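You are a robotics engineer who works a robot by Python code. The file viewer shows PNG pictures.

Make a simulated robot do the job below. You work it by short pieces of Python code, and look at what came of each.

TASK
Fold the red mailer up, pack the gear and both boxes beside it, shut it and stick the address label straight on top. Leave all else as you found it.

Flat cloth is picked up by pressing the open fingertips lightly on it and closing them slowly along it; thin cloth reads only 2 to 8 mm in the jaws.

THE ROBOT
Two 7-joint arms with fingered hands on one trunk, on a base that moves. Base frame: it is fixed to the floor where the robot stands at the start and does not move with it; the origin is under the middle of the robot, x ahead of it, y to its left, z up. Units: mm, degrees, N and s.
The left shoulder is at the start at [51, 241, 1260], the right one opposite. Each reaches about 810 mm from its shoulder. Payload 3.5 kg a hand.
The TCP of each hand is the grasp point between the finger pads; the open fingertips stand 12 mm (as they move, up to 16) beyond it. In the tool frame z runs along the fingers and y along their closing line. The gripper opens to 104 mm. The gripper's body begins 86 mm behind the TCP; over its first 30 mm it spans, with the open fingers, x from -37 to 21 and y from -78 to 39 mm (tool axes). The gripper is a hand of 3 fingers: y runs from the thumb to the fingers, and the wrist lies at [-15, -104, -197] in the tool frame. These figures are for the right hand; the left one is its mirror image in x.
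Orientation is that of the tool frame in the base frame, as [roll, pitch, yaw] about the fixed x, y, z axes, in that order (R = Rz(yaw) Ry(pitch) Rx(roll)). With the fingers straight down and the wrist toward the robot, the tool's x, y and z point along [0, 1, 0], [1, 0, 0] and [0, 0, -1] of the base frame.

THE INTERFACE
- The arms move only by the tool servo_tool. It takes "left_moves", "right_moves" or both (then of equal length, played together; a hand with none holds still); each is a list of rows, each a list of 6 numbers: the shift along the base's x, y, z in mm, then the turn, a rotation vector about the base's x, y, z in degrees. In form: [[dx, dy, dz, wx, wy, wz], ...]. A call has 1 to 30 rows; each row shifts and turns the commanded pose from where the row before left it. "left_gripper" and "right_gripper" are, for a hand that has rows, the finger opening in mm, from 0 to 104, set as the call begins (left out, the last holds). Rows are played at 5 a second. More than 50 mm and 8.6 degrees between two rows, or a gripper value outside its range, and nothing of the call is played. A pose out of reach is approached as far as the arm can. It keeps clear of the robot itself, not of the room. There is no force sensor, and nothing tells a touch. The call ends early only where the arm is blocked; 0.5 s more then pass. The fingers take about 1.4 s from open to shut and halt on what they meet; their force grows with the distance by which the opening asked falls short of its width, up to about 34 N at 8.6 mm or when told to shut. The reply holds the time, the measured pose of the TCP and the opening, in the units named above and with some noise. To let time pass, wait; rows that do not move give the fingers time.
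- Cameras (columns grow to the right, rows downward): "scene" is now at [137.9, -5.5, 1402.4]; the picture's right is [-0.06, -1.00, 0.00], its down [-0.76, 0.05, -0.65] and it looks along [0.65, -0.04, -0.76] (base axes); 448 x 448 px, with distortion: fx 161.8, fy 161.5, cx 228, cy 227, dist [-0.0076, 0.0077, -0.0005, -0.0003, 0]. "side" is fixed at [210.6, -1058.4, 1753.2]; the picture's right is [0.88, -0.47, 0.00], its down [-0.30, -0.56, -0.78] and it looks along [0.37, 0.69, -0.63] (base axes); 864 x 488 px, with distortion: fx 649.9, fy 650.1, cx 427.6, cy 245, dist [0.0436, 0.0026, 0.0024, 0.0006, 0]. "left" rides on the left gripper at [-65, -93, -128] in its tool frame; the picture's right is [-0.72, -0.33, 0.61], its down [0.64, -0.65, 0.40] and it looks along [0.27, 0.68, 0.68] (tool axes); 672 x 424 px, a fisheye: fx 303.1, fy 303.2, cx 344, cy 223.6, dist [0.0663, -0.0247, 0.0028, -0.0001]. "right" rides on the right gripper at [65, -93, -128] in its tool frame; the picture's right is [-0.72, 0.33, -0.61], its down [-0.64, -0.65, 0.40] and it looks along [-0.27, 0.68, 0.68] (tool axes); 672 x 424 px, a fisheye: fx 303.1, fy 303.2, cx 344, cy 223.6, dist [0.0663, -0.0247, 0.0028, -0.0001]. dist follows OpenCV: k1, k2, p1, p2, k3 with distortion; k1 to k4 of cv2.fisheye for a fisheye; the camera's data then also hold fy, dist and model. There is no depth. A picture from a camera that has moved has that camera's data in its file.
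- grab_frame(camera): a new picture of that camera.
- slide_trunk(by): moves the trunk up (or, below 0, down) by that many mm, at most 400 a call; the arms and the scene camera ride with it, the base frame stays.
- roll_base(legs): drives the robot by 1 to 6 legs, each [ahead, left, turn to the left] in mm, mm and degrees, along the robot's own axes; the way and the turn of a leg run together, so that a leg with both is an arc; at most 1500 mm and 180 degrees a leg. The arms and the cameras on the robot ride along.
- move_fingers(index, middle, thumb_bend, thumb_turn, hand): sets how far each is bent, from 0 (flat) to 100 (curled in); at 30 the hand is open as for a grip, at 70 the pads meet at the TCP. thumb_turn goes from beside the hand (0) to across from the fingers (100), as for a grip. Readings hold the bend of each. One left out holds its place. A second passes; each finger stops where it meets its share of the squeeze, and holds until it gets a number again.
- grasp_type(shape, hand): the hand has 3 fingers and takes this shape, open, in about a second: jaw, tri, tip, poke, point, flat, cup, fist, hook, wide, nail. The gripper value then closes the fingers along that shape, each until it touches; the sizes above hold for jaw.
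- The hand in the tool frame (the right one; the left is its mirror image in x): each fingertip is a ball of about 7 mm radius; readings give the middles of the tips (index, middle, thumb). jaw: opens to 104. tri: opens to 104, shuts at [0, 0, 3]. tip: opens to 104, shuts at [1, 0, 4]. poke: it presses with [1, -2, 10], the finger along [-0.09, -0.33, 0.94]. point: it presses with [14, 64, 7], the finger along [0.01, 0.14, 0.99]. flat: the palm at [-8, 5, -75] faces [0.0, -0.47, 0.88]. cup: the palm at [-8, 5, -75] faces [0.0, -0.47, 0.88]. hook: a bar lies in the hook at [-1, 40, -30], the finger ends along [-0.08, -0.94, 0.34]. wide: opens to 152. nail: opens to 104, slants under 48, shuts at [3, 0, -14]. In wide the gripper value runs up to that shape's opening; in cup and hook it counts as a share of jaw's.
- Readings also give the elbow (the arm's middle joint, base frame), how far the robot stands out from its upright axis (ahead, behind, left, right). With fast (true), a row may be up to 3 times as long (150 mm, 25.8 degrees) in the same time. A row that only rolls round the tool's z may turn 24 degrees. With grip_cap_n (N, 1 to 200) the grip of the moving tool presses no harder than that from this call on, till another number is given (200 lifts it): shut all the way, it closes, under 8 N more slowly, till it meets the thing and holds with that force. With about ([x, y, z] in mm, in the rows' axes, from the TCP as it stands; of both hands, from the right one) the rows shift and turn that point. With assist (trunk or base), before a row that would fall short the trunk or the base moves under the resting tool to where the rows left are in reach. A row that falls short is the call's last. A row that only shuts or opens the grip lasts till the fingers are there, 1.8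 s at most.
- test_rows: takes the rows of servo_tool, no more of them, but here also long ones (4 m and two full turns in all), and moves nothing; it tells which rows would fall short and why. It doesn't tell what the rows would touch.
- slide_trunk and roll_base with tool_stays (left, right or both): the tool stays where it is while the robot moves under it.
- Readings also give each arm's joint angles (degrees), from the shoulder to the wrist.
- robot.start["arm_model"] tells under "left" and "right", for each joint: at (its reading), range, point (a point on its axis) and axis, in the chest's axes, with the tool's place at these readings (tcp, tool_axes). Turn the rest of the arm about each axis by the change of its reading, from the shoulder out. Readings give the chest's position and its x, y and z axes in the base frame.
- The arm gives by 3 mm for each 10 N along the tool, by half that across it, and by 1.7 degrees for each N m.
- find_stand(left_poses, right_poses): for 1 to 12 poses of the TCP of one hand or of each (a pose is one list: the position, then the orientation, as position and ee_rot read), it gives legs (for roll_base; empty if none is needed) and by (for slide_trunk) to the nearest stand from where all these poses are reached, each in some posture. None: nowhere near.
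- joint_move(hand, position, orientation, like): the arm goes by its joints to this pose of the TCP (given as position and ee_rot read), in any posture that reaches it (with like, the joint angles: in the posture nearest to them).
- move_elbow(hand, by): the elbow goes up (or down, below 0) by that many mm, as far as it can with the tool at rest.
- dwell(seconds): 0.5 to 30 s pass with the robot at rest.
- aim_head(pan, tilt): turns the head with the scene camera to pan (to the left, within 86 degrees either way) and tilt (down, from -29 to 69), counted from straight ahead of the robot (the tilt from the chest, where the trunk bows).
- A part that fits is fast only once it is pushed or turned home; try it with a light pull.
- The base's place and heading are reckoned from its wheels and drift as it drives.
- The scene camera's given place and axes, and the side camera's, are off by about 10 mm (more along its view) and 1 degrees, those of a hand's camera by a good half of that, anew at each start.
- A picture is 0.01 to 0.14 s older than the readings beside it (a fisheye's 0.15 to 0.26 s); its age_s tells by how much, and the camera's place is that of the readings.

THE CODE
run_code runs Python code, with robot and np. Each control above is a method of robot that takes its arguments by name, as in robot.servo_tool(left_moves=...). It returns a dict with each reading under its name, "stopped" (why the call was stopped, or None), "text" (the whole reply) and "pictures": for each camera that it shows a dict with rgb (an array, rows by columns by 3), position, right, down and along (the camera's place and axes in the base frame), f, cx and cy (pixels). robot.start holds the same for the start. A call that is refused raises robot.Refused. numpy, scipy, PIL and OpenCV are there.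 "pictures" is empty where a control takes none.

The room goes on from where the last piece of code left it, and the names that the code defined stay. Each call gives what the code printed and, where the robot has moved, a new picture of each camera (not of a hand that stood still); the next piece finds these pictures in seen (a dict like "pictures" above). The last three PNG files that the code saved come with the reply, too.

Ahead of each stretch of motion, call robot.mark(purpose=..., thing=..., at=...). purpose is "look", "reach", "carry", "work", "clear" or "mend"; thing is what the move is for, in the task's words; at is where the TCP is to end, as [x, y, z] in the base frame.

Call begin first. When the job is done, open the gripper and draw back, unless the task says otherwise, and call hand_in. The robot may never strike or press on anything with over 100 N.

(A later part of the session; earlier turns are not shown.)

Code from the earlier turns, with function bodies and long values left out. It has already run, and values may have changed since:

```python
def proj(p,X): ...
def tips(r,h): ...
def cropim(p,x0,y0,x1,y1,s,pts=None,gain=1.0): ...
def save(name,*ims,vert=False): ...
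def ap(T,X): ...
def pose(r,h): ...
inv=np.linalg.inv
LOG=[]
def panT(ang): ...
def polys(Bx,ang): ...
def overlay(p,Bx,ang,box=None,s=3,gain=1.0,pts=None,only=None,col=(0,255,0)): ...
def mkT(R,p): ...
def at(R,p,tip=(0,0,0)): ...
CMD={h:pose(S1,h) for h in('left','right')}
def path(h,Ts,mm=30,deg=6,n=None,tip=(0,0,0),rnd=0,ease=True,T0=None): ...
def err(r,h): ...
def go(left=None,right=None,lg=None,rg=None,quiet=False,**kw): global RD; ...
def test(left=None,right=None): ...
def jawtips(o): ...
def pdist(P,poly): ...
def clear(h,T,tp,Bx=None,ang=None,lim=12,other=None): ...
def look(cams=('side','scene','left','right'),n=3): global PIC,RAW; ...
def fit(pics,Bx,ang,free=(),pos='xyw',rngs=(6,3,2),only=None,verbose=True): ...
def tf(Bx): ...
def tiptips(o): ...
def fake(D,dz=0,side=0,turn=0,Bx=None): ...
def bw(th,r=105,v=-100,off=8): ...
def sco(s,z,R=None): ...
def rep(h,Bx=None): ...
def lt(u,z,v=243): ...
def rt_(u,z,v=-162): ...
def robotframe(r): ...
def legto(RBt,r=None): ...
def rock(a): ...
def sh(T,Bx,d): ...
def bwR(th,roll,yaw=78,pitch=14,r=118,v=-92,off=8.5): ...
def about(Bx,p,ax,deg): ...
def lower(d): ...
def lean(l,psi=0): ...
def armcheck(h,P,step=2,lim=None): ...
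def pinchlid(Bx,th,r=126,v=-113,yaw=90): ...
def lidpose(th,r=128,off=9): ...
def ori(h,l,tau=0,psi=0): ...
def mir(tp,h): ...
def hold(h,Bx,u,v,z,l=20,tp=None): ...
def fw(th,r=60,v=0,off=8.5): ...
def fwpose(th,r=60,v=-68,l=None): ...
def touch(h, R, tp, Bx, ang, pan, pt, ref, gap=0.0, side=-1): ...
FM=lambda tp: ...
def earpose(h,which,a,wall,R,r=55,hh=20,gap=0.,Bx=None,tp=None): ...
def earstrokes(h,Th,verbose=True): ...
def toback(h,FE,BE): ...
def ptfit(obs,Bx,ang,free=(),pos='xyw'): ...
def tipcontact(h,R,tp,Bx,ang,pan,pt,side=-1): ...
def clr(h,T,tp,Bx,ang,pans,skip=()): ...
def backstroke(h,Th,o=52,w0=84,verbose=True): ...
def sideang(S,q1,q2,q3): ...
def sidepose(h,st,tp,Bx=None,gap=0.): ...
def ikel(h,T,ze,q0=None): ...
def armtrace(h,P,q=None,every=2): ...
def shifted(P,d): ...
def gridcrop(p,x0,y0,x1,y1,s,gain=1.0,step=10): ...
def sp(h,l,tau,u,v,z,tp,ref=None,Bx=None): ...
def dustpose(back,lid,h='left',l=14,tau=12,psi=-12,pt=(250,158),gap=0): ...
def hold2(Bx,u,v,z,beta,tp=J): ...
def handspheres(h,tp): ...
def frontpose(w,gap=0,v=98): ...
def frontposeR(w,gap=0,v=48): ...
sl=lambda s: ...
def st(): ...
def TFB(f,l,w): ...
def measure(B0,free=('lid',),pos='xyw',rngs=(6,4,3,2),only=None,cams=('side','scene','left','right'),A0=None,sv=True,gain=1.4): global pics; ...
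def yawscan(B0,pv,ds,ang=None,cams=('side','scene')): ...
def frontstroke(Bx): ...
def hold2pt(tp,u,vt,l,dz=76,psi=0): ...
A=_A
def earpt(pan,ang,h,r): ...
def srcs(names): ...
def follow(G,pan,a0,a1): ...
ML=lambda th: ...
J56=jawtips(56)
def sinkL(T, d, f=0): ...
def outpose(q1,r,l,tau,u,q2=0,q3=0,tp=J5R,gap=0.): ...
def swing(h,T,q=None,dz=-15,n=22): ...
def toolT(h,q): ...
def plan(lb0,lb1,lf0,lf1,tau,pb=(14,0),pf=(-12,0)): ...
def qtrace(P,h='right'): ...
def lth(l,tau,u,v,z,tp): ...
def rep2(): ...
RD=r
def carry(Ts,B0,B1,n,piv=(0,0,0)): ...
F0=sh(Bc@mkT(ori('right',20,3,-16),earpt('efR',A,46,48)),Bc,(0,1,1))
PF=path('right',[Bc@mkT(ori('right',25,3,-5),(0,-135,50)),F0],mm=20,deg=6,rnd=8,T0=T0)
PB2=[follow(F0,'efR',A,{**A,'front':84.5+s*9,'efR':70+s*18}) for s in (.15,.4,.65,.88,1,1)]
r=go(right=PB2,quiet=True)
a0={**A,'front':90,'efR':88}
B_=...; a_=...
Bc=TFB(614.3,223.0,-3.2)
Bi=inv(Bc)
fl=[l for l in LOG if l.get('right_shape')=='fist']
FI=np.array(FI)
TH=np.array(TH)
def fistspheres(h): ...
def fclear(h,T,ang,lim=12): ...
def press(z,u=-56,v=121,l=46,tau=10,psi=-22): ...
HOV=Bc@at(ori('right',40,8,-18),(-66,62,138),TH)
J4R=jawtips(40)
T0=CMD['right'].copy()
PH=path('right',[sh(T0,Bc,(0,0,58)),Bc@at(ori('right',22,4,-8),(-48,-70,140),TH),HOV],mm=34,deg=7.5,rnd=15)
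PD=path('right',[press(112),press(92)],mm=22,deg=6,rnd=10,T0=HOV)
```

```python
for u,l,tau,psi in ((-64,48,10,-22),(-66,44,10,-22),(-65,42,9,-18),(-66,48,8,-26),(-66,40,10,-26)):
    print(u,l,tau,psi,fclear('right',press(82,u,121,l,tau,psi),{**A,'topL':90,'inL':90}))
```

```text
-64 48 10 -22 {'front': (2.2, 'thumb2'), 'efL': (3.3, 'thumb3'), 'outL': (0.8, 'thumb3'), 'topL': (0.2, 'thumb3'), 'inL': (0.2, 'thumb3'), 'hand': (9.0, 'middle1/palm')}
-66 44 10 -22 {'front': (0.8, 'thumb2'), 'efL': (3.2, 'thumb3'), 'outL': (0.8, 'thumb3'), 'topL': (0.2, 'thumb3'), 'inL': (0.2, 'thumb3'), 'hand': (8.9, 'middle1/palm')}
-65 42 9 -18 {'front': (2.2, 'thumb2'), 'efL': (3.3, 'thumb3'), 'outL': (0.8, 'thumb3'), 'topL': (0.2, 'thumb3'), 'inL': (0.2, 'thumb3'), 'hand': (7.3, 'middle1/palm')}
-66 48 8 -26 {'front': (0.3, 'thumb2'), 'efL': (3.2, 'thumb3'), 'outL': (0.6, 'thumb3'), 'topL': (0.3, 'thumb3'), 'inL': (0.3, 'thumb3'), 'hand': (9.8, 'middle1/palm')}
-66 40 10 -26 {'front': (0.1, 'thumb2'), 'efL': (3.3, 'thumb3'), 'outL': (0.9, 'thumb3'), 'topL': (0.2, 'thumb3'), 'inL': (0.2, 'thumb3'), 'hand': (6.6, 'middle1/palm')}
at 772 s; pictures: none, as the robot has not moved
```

```python
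tL=ap(Bi,tips(RD,'left')); pc=(FM(tL)+tL[2])/2
PL=[about(Bc,pc,(0,1,0),9*s)@CMD['left'] for s in (.35,.75,1)]
print(ap(Bi@PL[-1],np.array([[15,-104,-197.]])).round(),clear('left',PL[-1],np.array(RD['left_fingertips']),Bc,A,lim=25))
test(left=PL)
robot.mark(purpose='reach',thing='top strip of the left wall of the red mailer',at=press(92,-58)[:3,3].round().tolist())
go(left=PL,quiet=True); rep2()
go(right=[T0],rg=40,quiet=True)
go(right=PH,quiet=True); rep2()
r=robot.grasp_type(shape='fist',hand='right'); RD=r; print(r['right_fingertips'],r['right_bend'])
PD=path('right',[press(112,-58),press(94,-58)],mm=22,deg=6,rnd=10)
print(fclear('right',PD[-1],A),fclear('right',press(82,-58),{**A,'topL':90,'inL':90}))
```

```text
[[ 28. 253. 217.]] {'table': (22, 'thumb3'), 'floor': (21, 'middle3'), 'efL': (-2, 'index3'), 'ebL': (-2, 'middle3'), 'dustL': (13, 'flange'), 'outL': (0, 'thumb3'), 'topL': (5, 'index1'), 'inL': (-5, 'index3')}
left every row is in reach
left fingertips at the last pose, as now bent (base frame): [[574.0, 410.0, 833.0], [591.0, 412.0, 832.0], [579.0, 430.0, 832.0]]
772.6 open 9.7 L [[-2.2, 116.6, 28.5], [14.5, 116.0, 28.2], [3.6, 134.7, 28.4]] (array([-0.6, -0.5,  0.3]), array([ 0.1,  0.1, -0. ])) R [[-32.5, -120.1, 39.7], [-26.9, -133.0, 42.9]]
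776.4 open 9.0 L [[-1.6, 116.3, 28.6], [14.4, 116.1, 28.0], [3.4, 136.9, 26.7]] (array([-0.7, -0.4,  0.1]), array([0.1, 0.1, 0.1])) R [[-31.4, 75.7, 128.7], [-40.7, 20.8, 127.8]]
[[6.1, -6.0, -53.7], [-9.9, -8.0, -52.6], [21.2, 19.8, -18.8]] [97.0, 96.0, 87.0, 64.0]
{'topL': (8.5, 'thumb3'), 'inL': (8.5, 'thumb3'), 'hand': (15.9, 'middle1/palm')} {'front': (6.1, 'thumb2'), 'efL': (3.7, 'thumb3'), 'outL': (0.8, 'thumb3'), 'topL': (0.2, 'thumb3'), 'inL': (0.2, 'thumb3'), 'hand': (15.9, 'middle1/palm')}
at 778 s; pictures: scene, right, left, side
```

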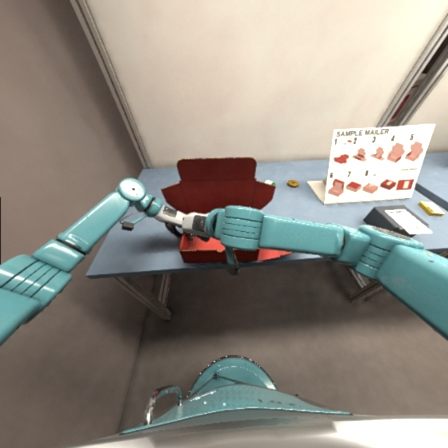

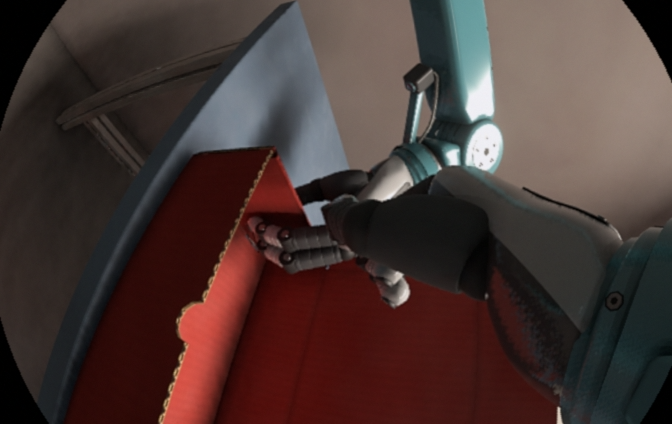

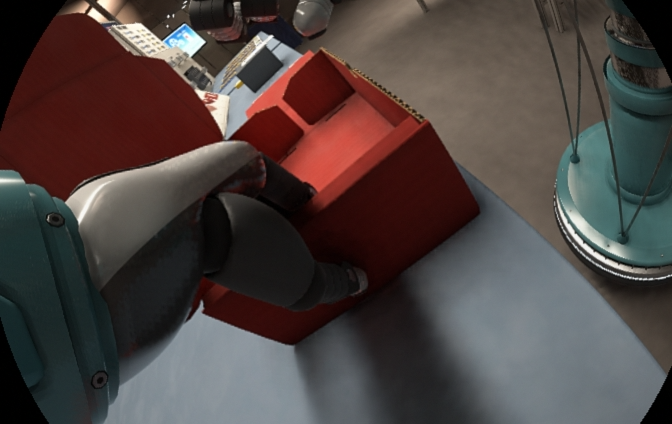

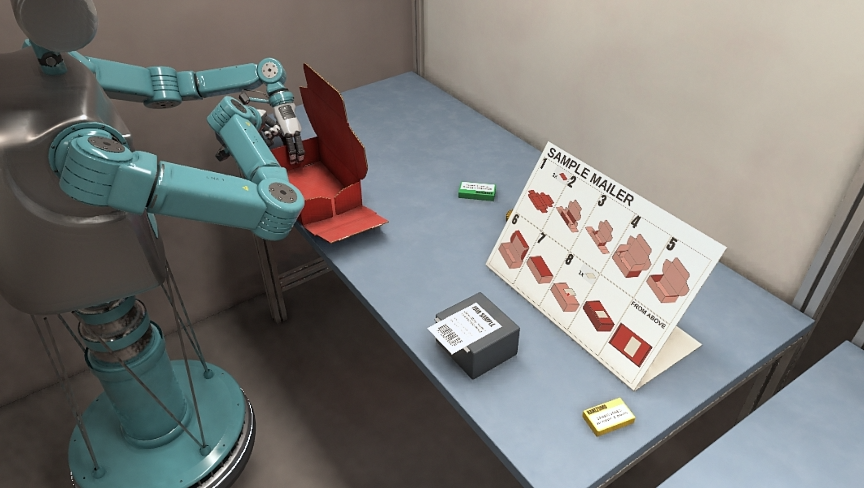

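```python
B_,a_=measure(Bc,free=('lid',),only=('floor','back','front','lid','tuck','dustL','dustR','outR','topR','inR','outL'),sv=False)
Bc=B_.copy(); Bi=inv(Bc)
PD=path('right',[press(112,-58),press(94,-58)],mm=22,deg=6,rnd=10)
go(right=PD+[PD[-1]],quiet=True)
def rep3():
    T=pose(RD,'right'); print(RD['clock'],'TH',ap(Bi@T,TH[None])[0].round(1),'cmd',ap(Bi@CMD['right'],TH[None])[0].round(1),'thumbtip',ap(Bi,tips(RD,'right'))[2].round(1),RD['right_bend'],'rot err',err(RD,'right')[1],'| L',ap(Bi,tips(RD,'left')).round(1).tolist(),RD['left_opening'])
rep3(); look(('left','right'))
def zoomcam(c,pt,hw=45,s=9,gain=1.8,ang=None,only=None):
    p=PIC[c]; x,y=proj(p,ap(Bc,np.array([pt],float)))[0]; box=(int(max(x-hw,0)),int(max(y-hw,0)),int(x+hw),int(y+hw))
    return overlay(p,Bc,A if ang is None else ang,box=box,s=s,gain=gain,only=only if only else ('tuck',))
save('r1.png',zoomcam('left',(-66,123,76)),zoomcam('right',(-66,123,76)))
Z0={c:PIC[c] for c in ('left','right')}
```

```text
fit {'x': np.float64(2.7), 'y': np.float64(0.8), 'w': np.float64(0.2), 'lid': np.float64(-1.2)} sd [0.1 0.2 0.1 0.1] n [185, 217, 79, 73] med 0.59 {'back': 90, 'lid': np.float64(3.8), 'ebL': 90, 'ebR': 85, 'front': 90, 'efL': 90, 'efR': 85, 'outL': 90, 'topL': 58, 'inL': 122, 'outR': 20}
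(array([617. , 223.6, 803.2]), array([ 0.,  0., -3.]))
779.4 TH [-57.  119.7  92.9] cmd [-58. 121.  94.] thumbtip [-54.  131.1  93.5] [100.0, 100.0, 86.0, 85.0] rot err [ 0.1 -0.   0.2] | L [[-4.5, 116.0, 28.9], [12.2, 115.2, 28.0], [1.3, 136.0, 26.7]] 9.0
at 779 s; pictures: scene, right, side, r1.png
```

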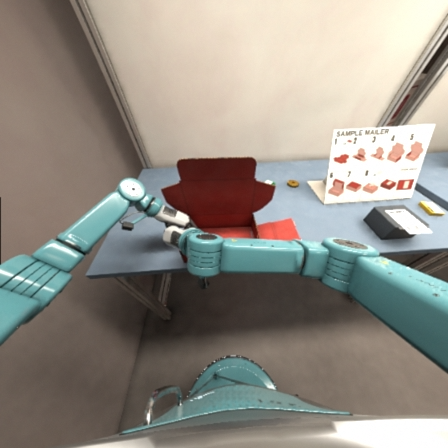

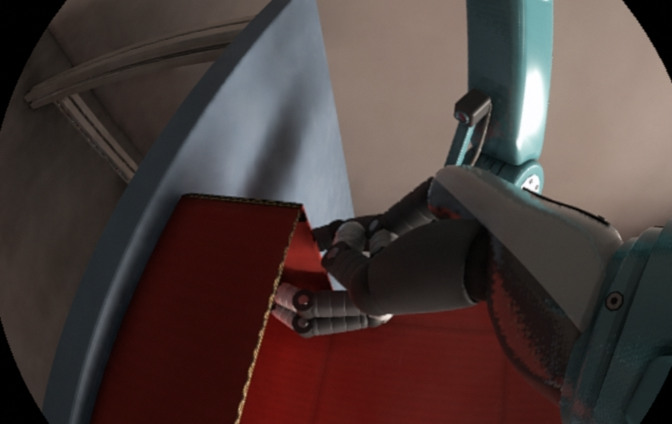

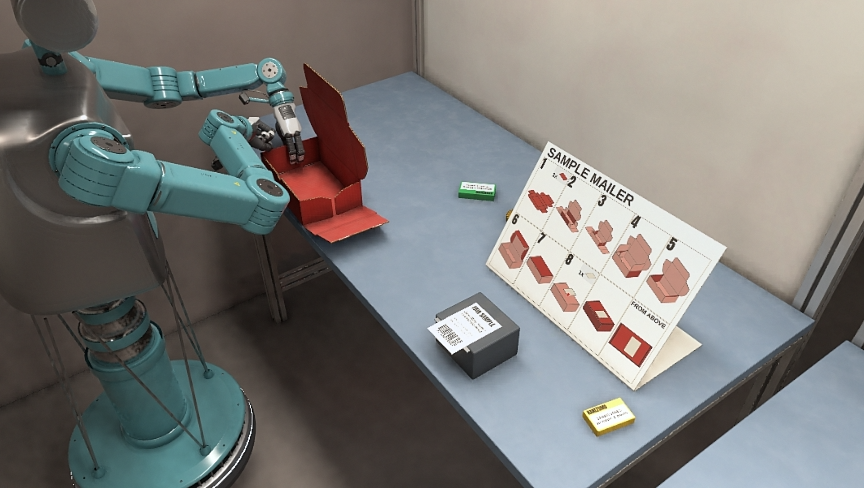

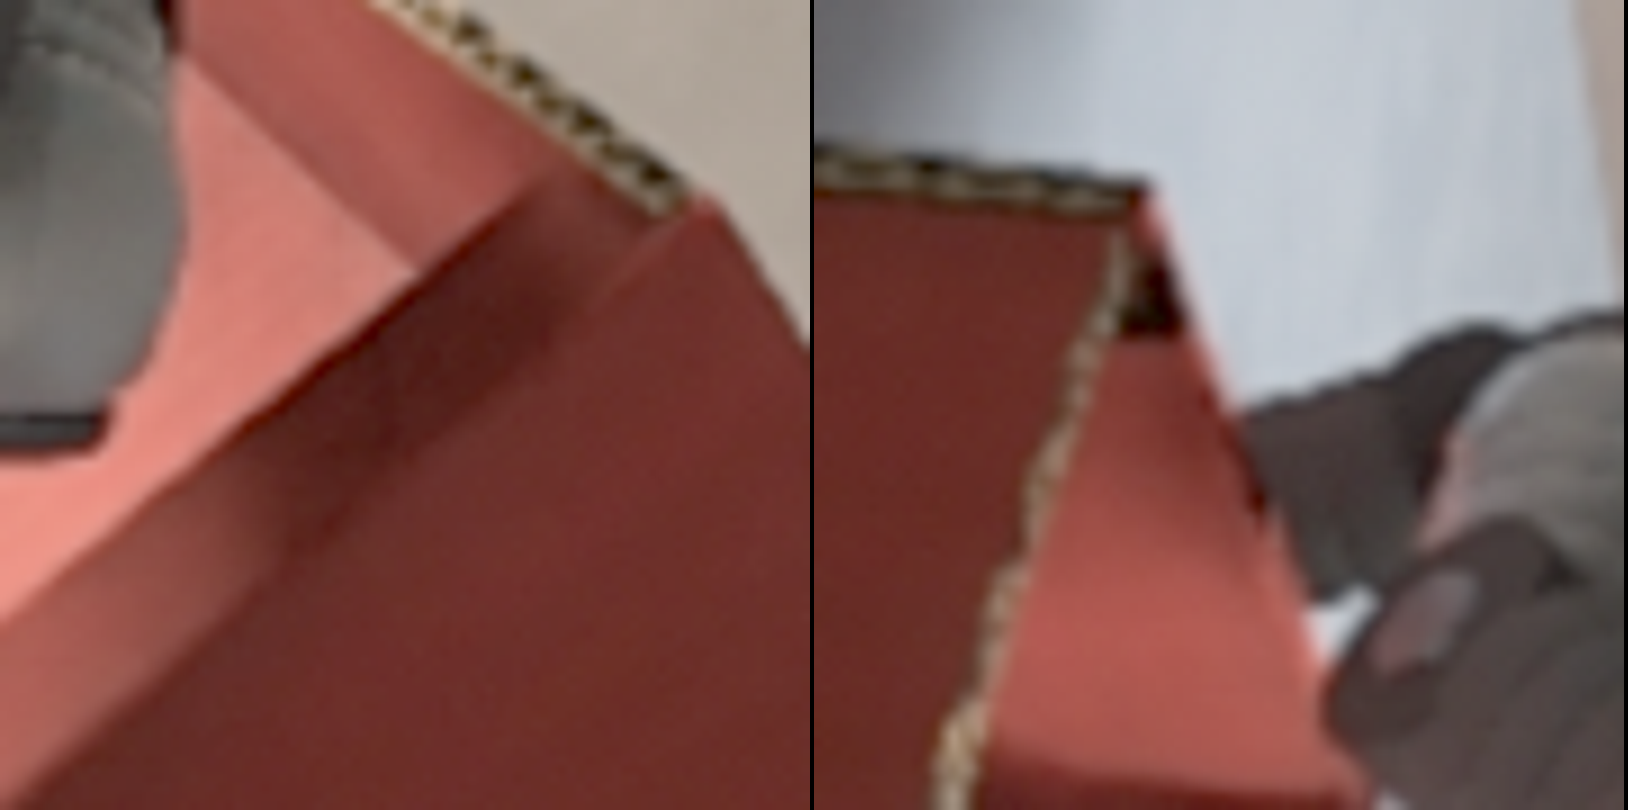

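```python
robot.mark(purpose='work',thing='top strip of the left wall of the red mailer',at=press(83,-58,123)[:3,3].round().tolist())
ims=[zoomcam('left',(-66,123,76),hw=50,s=4.5)]; ims2=[zoomcam('right',(-66,123,76),hw=50,s=4.5)]
for zs in ((87,83,80),(77,74),(71,68)):
    go(right=[press(z,-58,123) for z in zs]+[press(zs[-1],-58,123)],quiet=True); rep3()
    if RD['stopped']: break
    look(('left','right')); ims.append(zoomcam('left',(-66,123,76),hw=50,s=4.5)); ims2.append(zoomcam('right',(-66,123,76),hw=50,s=4.5))
save('r1.png',*ims); save('r2.png',*ims2)
```

```text
780.6 TH [-56.2 122.3  83.7] cmd [-58. 123.  80.] thumbtip [-52.4 133.   86.8] [100.0, 100.0, 87.0, 86.0] rot err [0.2 0.1 0.1] | L [[-4.7, 116.1, 28.7], [11.8, 115.1, 27.5], [1.1, 136.0, 26.5]] 9.0
781.6 TH [-58.3 123.7  82. ] cmd [-58. 123.  74.] thumbtip [-54.5 134.4  85.2] [100.0, 100.0, 87.0, 86.0] rot err [0.7 0.4 0.4] | L [[-4.5, 116.6, 28.3], [11.4, 115.6, 27.1], [0.6, 136.5, 26.1]] 8.7
782.7 TH [-57.2 123.4  80.1] cmd [-58. 123.  68.] thumbtip [-53.4 134.   83.3] [100.0, 100.0, 87.0, 85.0] rot err [1.2 0.4 0.4] | L [[-4.6, 116.8, 28.4], [11.3, 115.8, 27.2], [0.3, 136.6, 26.2]] 8.4
at 783 s; pictures: scene, right, side, r1.png, r2.png
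```

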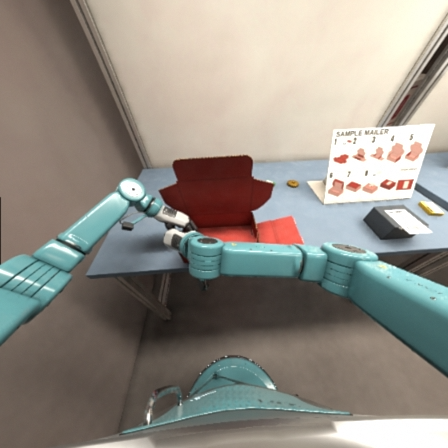

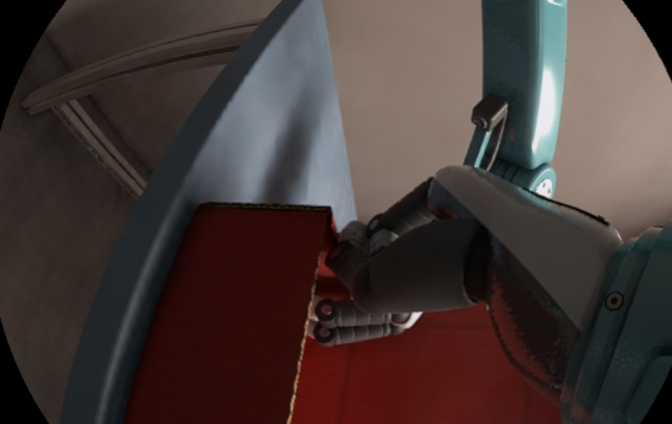

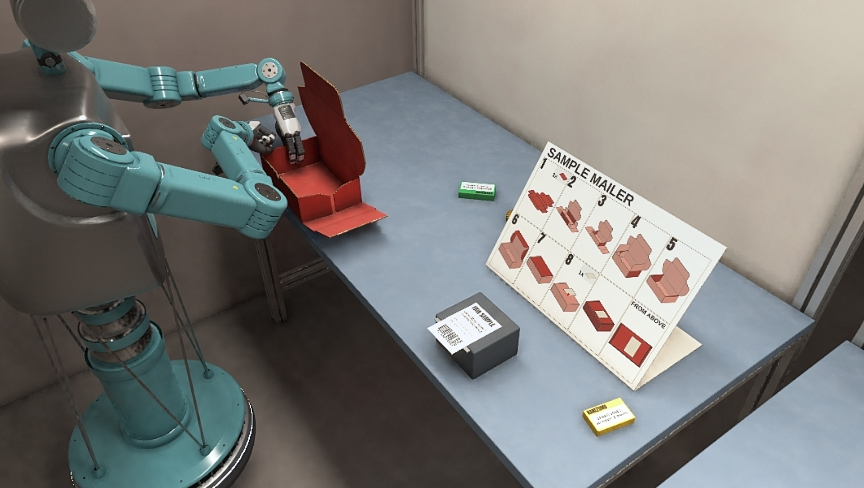

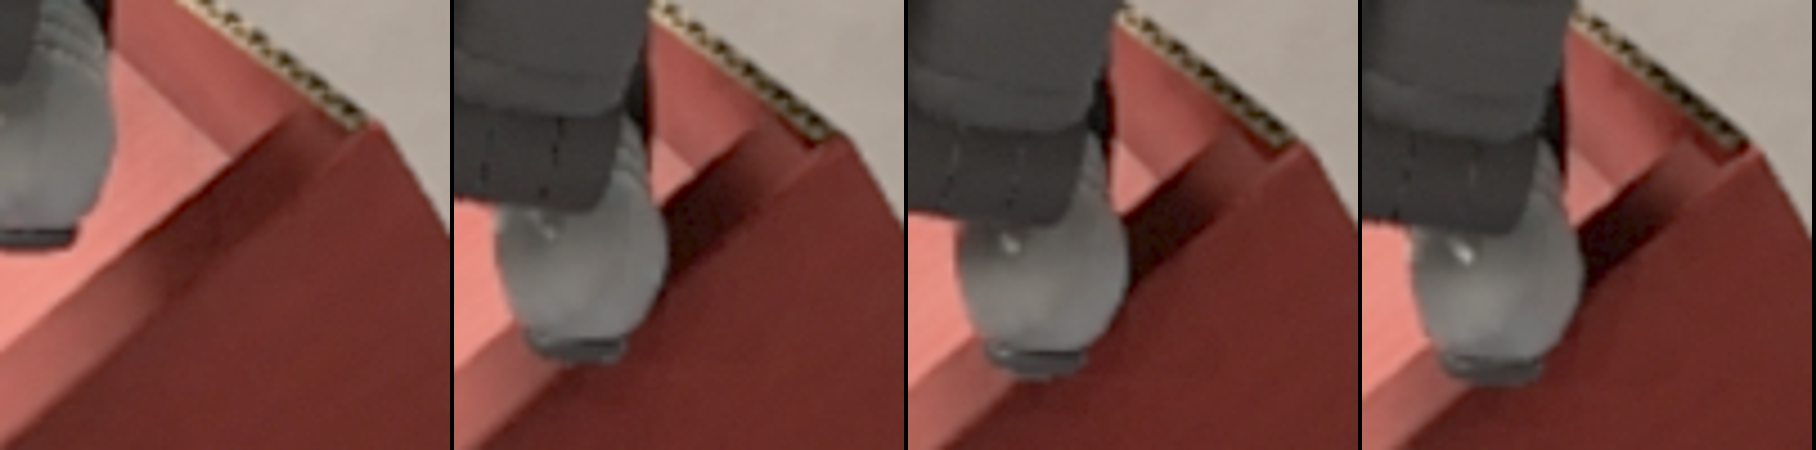

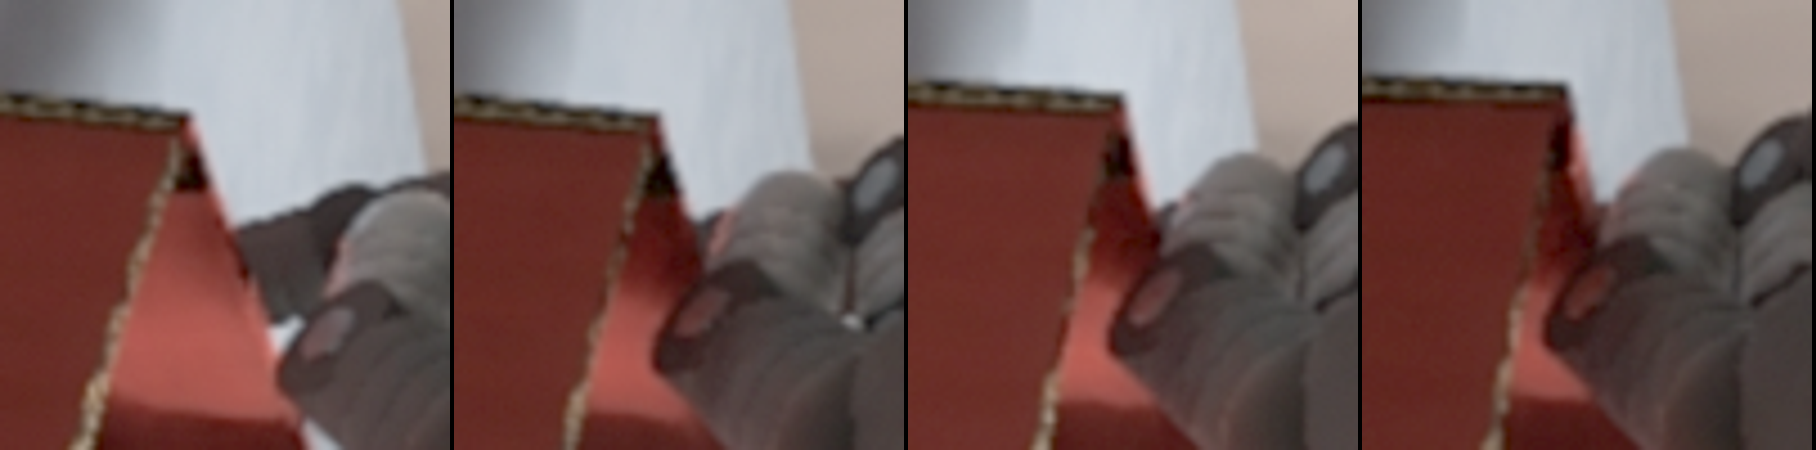

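```python
look(('side',),n=6)
S_press=PIC['side']
save('r1.png',cropim(PIC['side'],258,135,328,185,14))
print(RD['text'][-400:])
```

```text
0.2, -64.6, 10.4]
right_elbow: [391.6, 29.2, 990.6]
right joints allow a turn about the tool's z of: [60.0, -100.0]
trunk travel left (down, up): [-266.0, 488.0]
robot x, y, heading: [48.6, 226.6, 5.5]
stands out: [616.0, 240.0, 436.0, 303.0]
chest position: [108.1, 236.0, 1172.7]
chest axes: [[0.9836, 0.0924, -0.1546], [-0.0935, 0.9956, 0.0004], [0.154, 0.014, 0.988]]
head pan, tilt: [-3.6, 49.2]
at 783 s; pictures: r1.png
```

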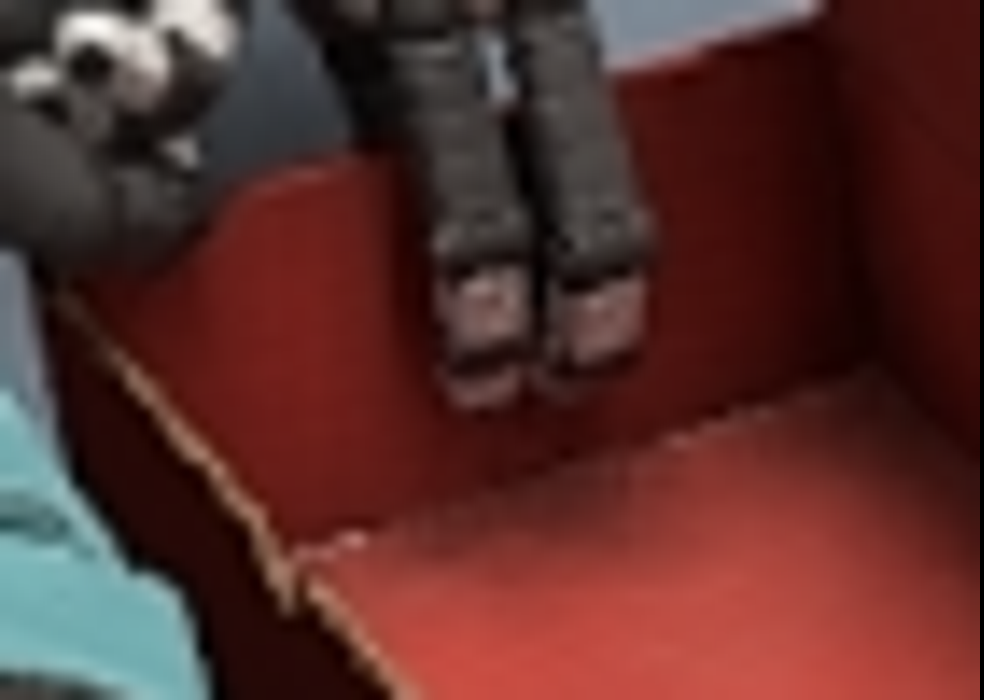

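```python
for q2 in (45,55,65,75,85,90,100):
    M=Bc@panT({**A,'topL':q2,'inL':180-q2})['topL']; P=proj(PIC['left'],ap(M,np.array([[-76,200-1.0,-2.5],[-76,206.4+1.0,-2.5]])))
    print(q2,((P[1]-P[0])*4.5).round(1))
save('r1.png',zoomcam('left',(-70,123,76),hw=28,s=14,gain=2.2),overlay(Z0['left'],Bc,A,box=tuple(int(x) for x in np.r_[proj(Z0['left'],ap(Bc,np.array([[-70,123,76.]])))[0]-28,proj(Z0['left'],ap(Bc,np.array([[-70,123,76.]])))[0]+28]),s=14,gain=2.2,only=('tuck',)))
```

```text
Traceback (most recent call last):
  File "code257", line 2, in <module>
    M=Bc@panT({**A,'topL':q2,'inL':180-q2})['topL']; P=proj(PIC['left'],ap(M,np.array([[-76,200-1.0,-2.5],[-76,206.4+1.0,-2.5]])))
                                                            ~~~^^^^^^^^
KeyError: 'left'
at 783 s; pictures: none, as the robot has not moved
```

```python
look(n=4); Z1=dict(PIC)
for q2 in (45,55,65,75,85,90,100):
    M=Bc@panT({**A,'topL':q2,'inL':180-q2})['topL']; P=proj(PIC['left'],ap(M,np.array([[-76,200-1.0,-2.5],[-76,206.4+1.0,-2.5]])))
    print(q2,((P[1]-P[0])*14).round(1))
x,y=proj(Z0['left'],ap(Bc,np.array([[-70,123,76.]])))[0]; bx=(int(x-28),int(y-28),int(x+28),int(y+28)); print(bx)
def zl(p,bx=bx,s=14,gain=2.2): return overlay(p,Bc,A,box=bx,s=s,gain=gain,only=('tuck',))
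save('r1.png',zl(Z0['left']),zl(Z1['left']))
```

```text
45 [-169.1 -200.3]
55 [-165.4 -187. ]
65 [-156.6 -168.2]
75 [-143.2 -144.6]
85 [-125.6 -117.1]
90 [-115.5 -102.1]
100 [-93.  -70.3]
(373, 110, 429, 166)
at 783 s; pictures: r1.png
```

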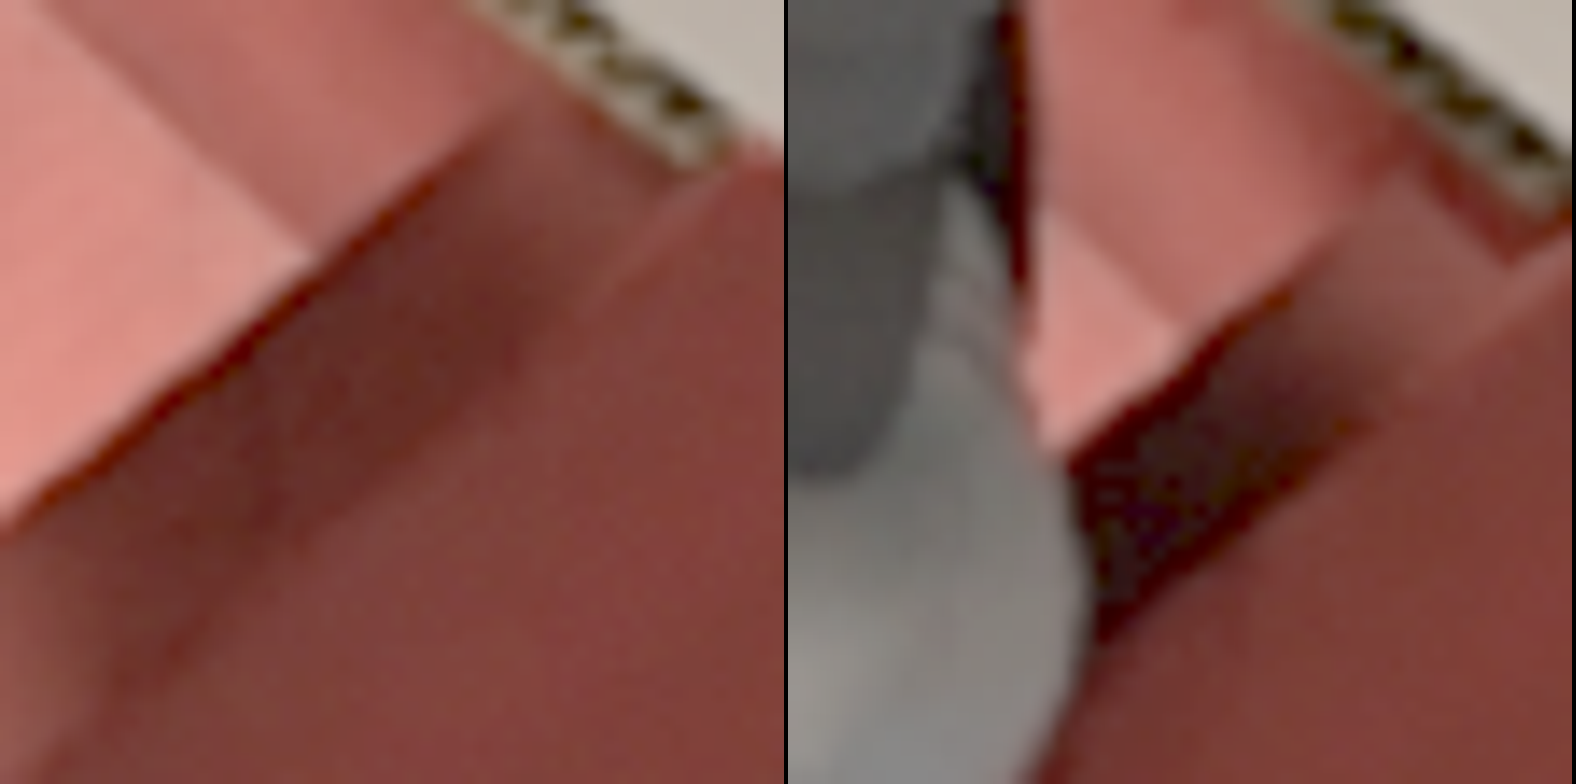

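```python
go(right=[press(z,-58,123) for z in (72,77,82,88,92,92)],quiet=True); rep3()
look(n=4); Z2=dict(PIC)
save('r1.png',zl(Z0['left'],s=10),zl(Z1['left'],s=10),zl(Z2['left'],s=10))
save('r2.png',cropim(Z1['side'],258,135,328,185,12),cropim(Z2['side'],258,135,328,185,12))
```

```text
784.4 TH [-55.7 121.5  93.1] cmd [-58. 123.  92.] thumbtip [-52.3 129.9  91.4] [100.0, 100.0, 84.0, 84.0] rot err [-0.3  0.1  0.2] | L [[-2.6, 117.5, 29.3], [13.2, 117.4, 28.4], [1.4, 137.4, 28.6]] 8.6
at 784 s; pictures: scene, right, side, r1.png, r2.png
```

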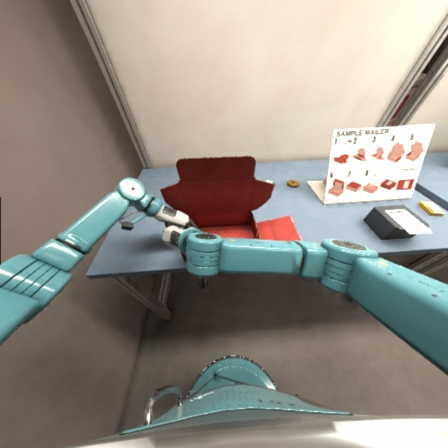

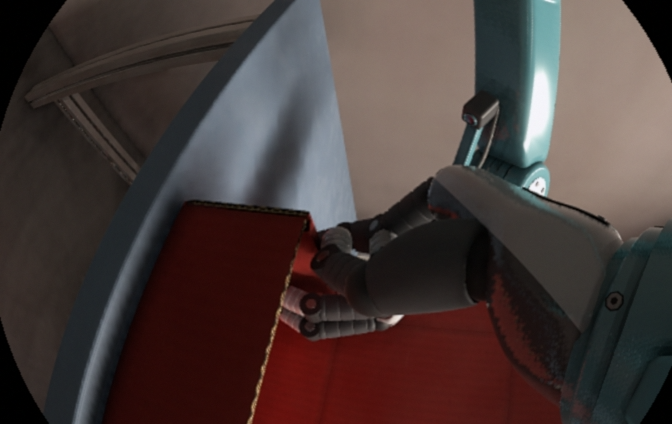

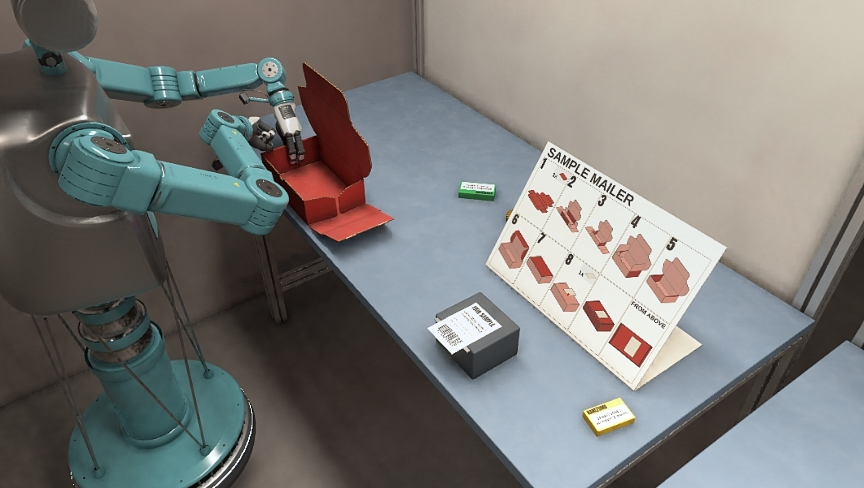

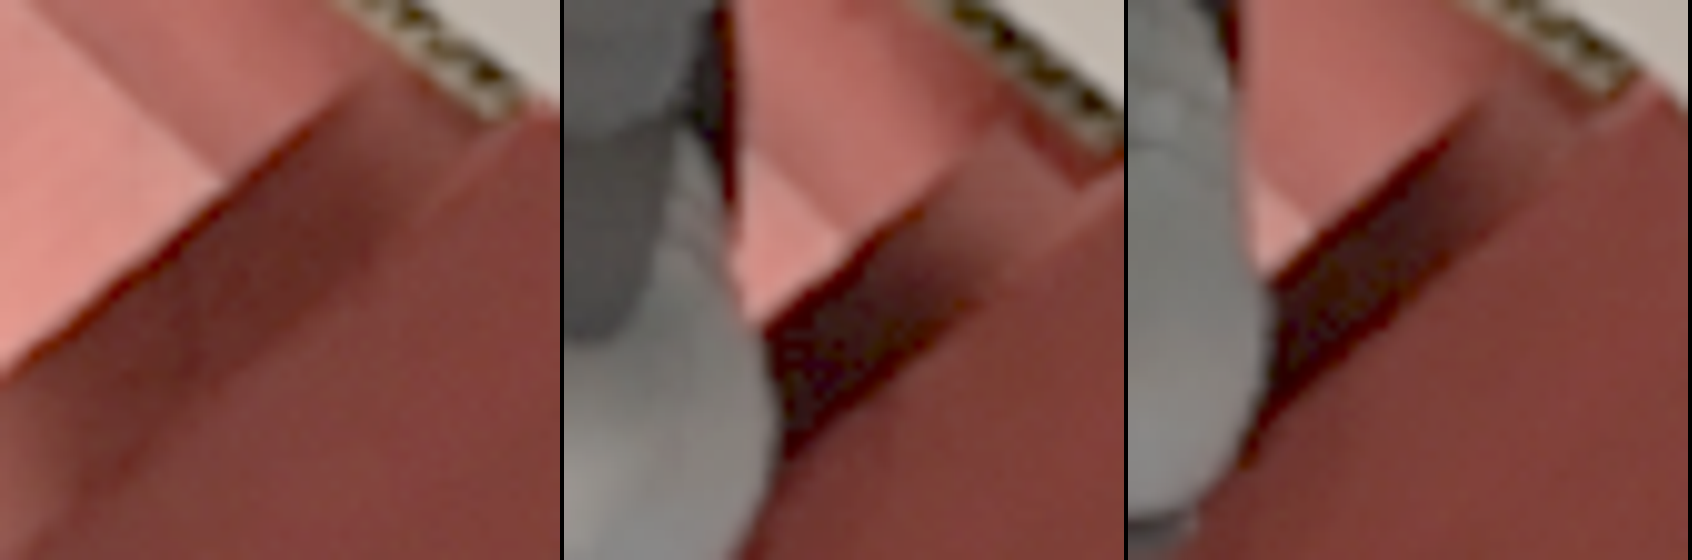

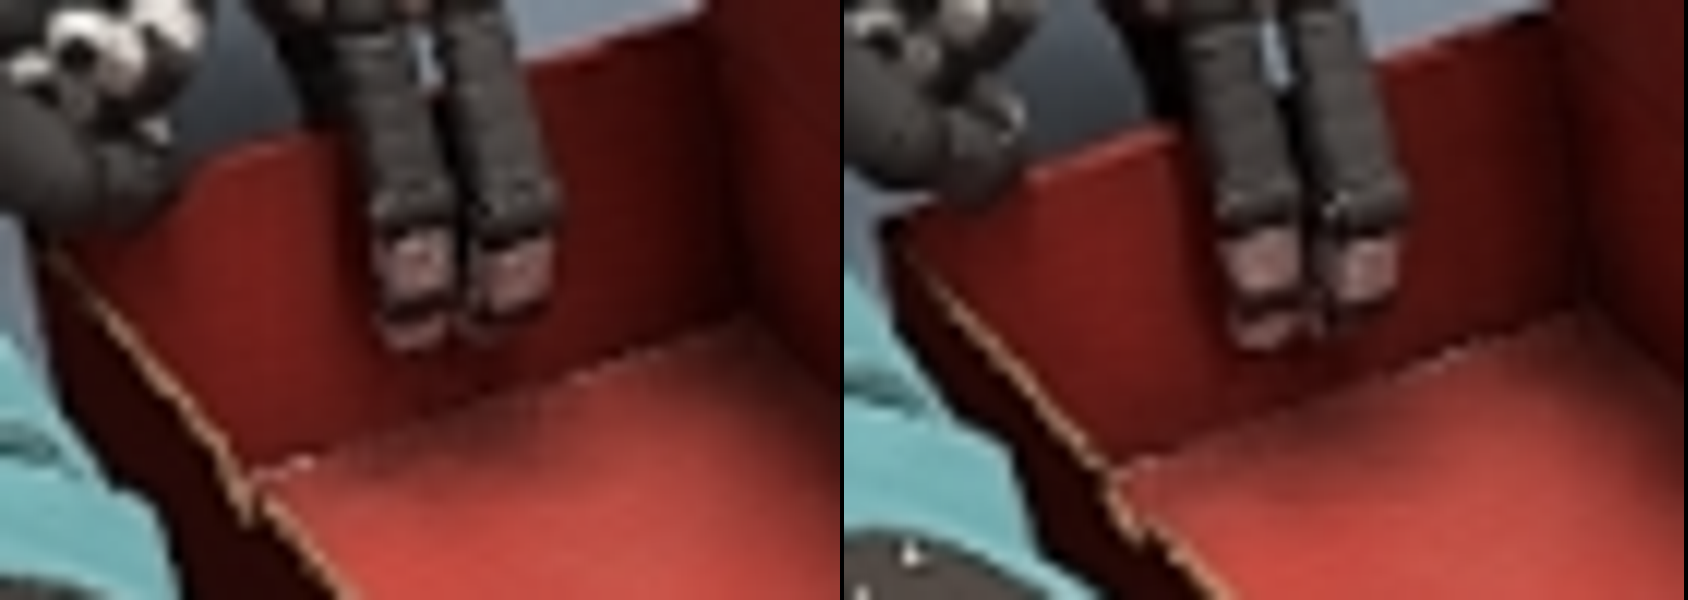

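```python
robot.mark(purpose='work',thing='left wall of the red mailer (test of the tabs)',at=CMD['left'][:3,3].round().tolist())
go(left=[CMD['left']],lg=17,quiet=True); rep3(); print(RD['left_fingertips'])
r=robot.dwell(seconds=.6); RD=r; rep3()
look(n=4); Z3=dict(PIC)
bx2=(360,95,440,175)
save('r1.png',zl(Z2['left'],bx2,s=10),zl(Z3['left'],bx2,s=10))
save('r2.png',cropim(Z2['side'],258,135,328,185,12),cropim(Z3['side'],258,135,328,185,12))
```

```text
786.4 TH [-55.8 121.6  93. ] cmd [-58. 123.  92.] thumbtip [-52.4 131.4  93.1] [100.0, 100.0, 85.0, 85.0] rot err [-0.3  0.1  0.2] | L [[-4.4, 116.1, 28.2], [11.7, 115.2, 27.3], [0.7, 148.7, 25.8]] 18.0
[[-5.4, 15.2, 3.3], [10.7, 16.3, 3.4], [0.1, -17.4, 2.6]]
787.0 TH [-55.8 121.5  92.9] cmd [-58. 123.  92.] thumbtip [-52.4 131.3  93. ] [100.0, 100.0, 85.0, 85.0] rot err [-0.3  0.1  0.2] | L [[-4.1, 115.9, 28.3], [12.0, 114.9, 27.4], [1.1, 148.5, 25.9]] 18.0
at 787 s; pictures: scene, left, side, r1.png, r2.png
```

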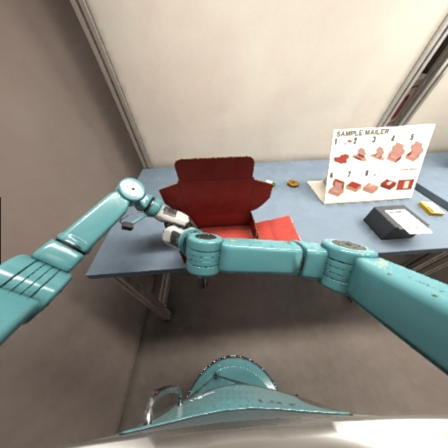

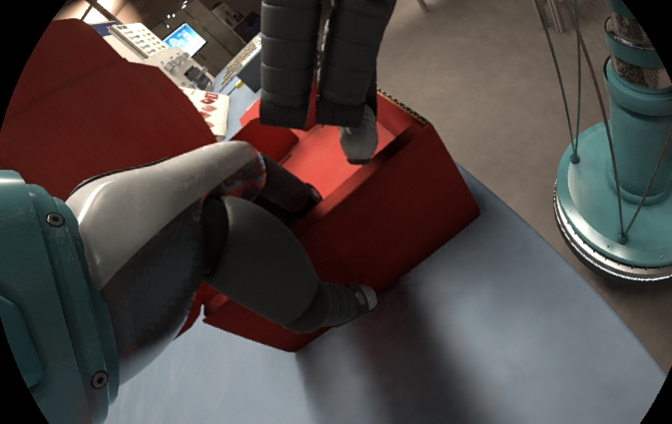

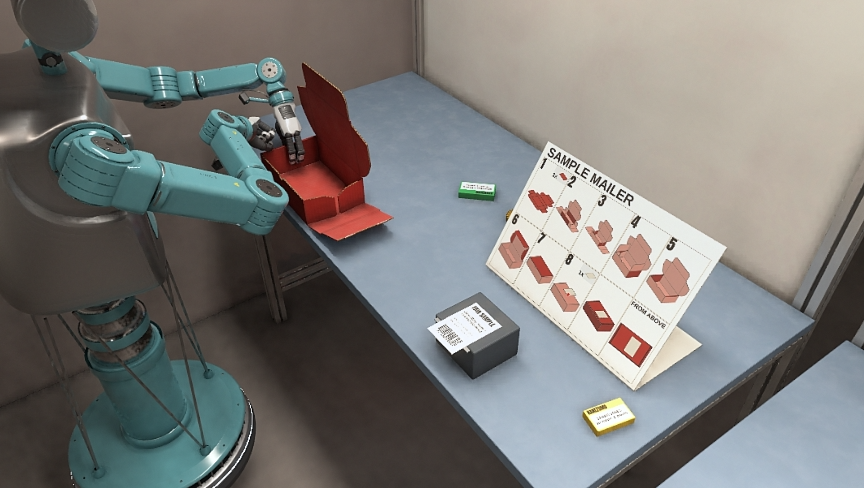

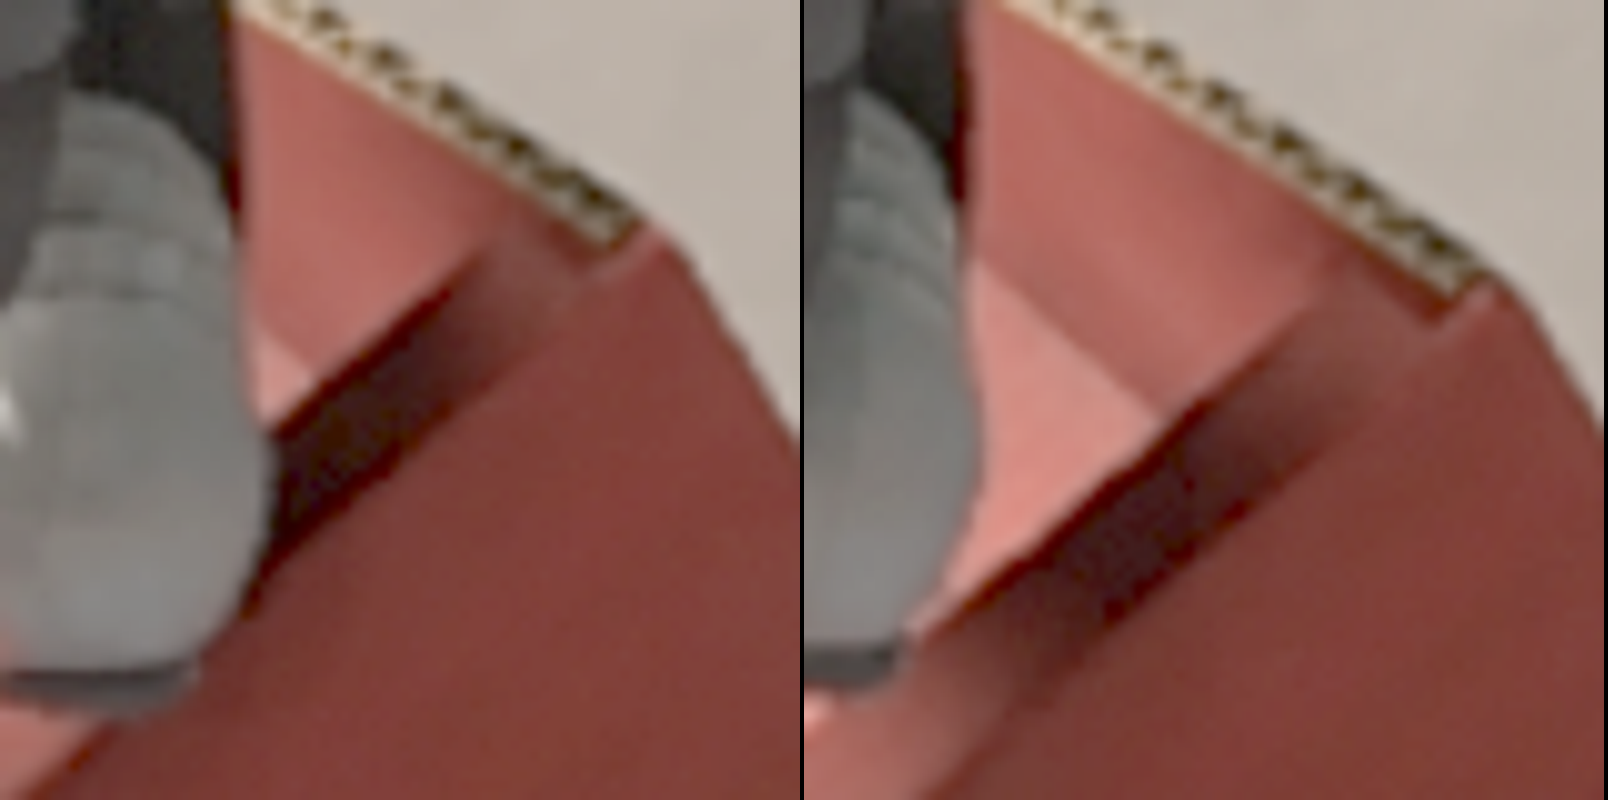

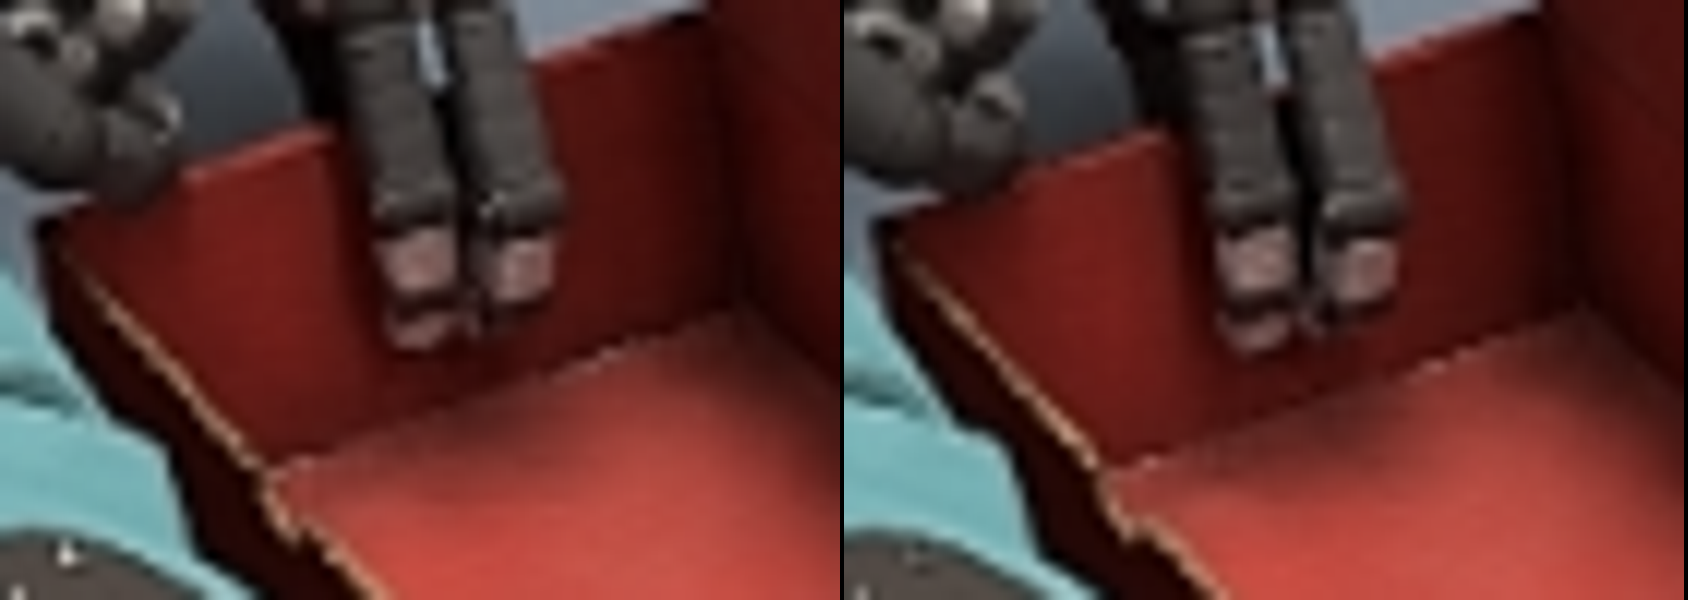

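```python
T=sh(CMD['left'],Bc,(0,-6,0))
go(left=[sh(CMD['left'],Bc,(0,-3,0)),T,T,T],quiet=True); rep3()
look(n=4); Z4=dict(PIC)
pics=[PIC[c] for c in ('side','scene','left','right')]
A.update(topL=85,inL=95)
B_,a_=fit(pics,about(Bc,(0,123,0),(0,0,1),1.5)@Bc,A,free=('lid','outR'),pos='xyw',rngs=(8,6,4,3),only=('floor','back','front','lid','tuck','dustL','dustR','outR','topR','inR','outL')); print(tf(B_))
save('r1.png',zl(Z3['left'],(360,95,460,195),s=8),zl(Z4['left'],(360,95,460,195),s=8))
save('r2.png',cropim(Z4['side'],258,135,328,185,12),overlay(PIC['side'],B_,a_,box=(255,55,405,245),s=4.5))
```

```text
787.9 TH [-55.8 121.6  92.9] cmd [-58. 123.  92.] thumbtip [-52.4 131.4  93. ] [100.0, 100.0, 85.0, 85.0] rot err [-0.3  0.1  0.2] | L [[-4.7, 111.2, 28.9], [11.4, 110.2, 28.0], [0.4, 143.7, 26.5]] 18.0
fit {'x': np.float64(2.1), 'y': np.float64(2.7), 'w': np.float64(0.6), 'lid': np.float64(-0.5), 'outR': np.float64(-1.9)} sd [0.2 0.2 0.1 0.1 0.3] n [224, 157, 87, 40] med 0.62 {'back': 90, 'lid': np.float64(4.5), 'ebL': 90, 'ebR': 85, 'front': 90, 'efL': 90, 'efR': 85, 'outL': 90, 'topL': 85, 'inL': 95, 'outR': np.float64(18.1)}
(array([622.5, 226.2, 803.2]), array([ 0.  ,  0.  , -0.86]))
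at 788 s; pictures: scene, left, side, r1.png, r2.png
```

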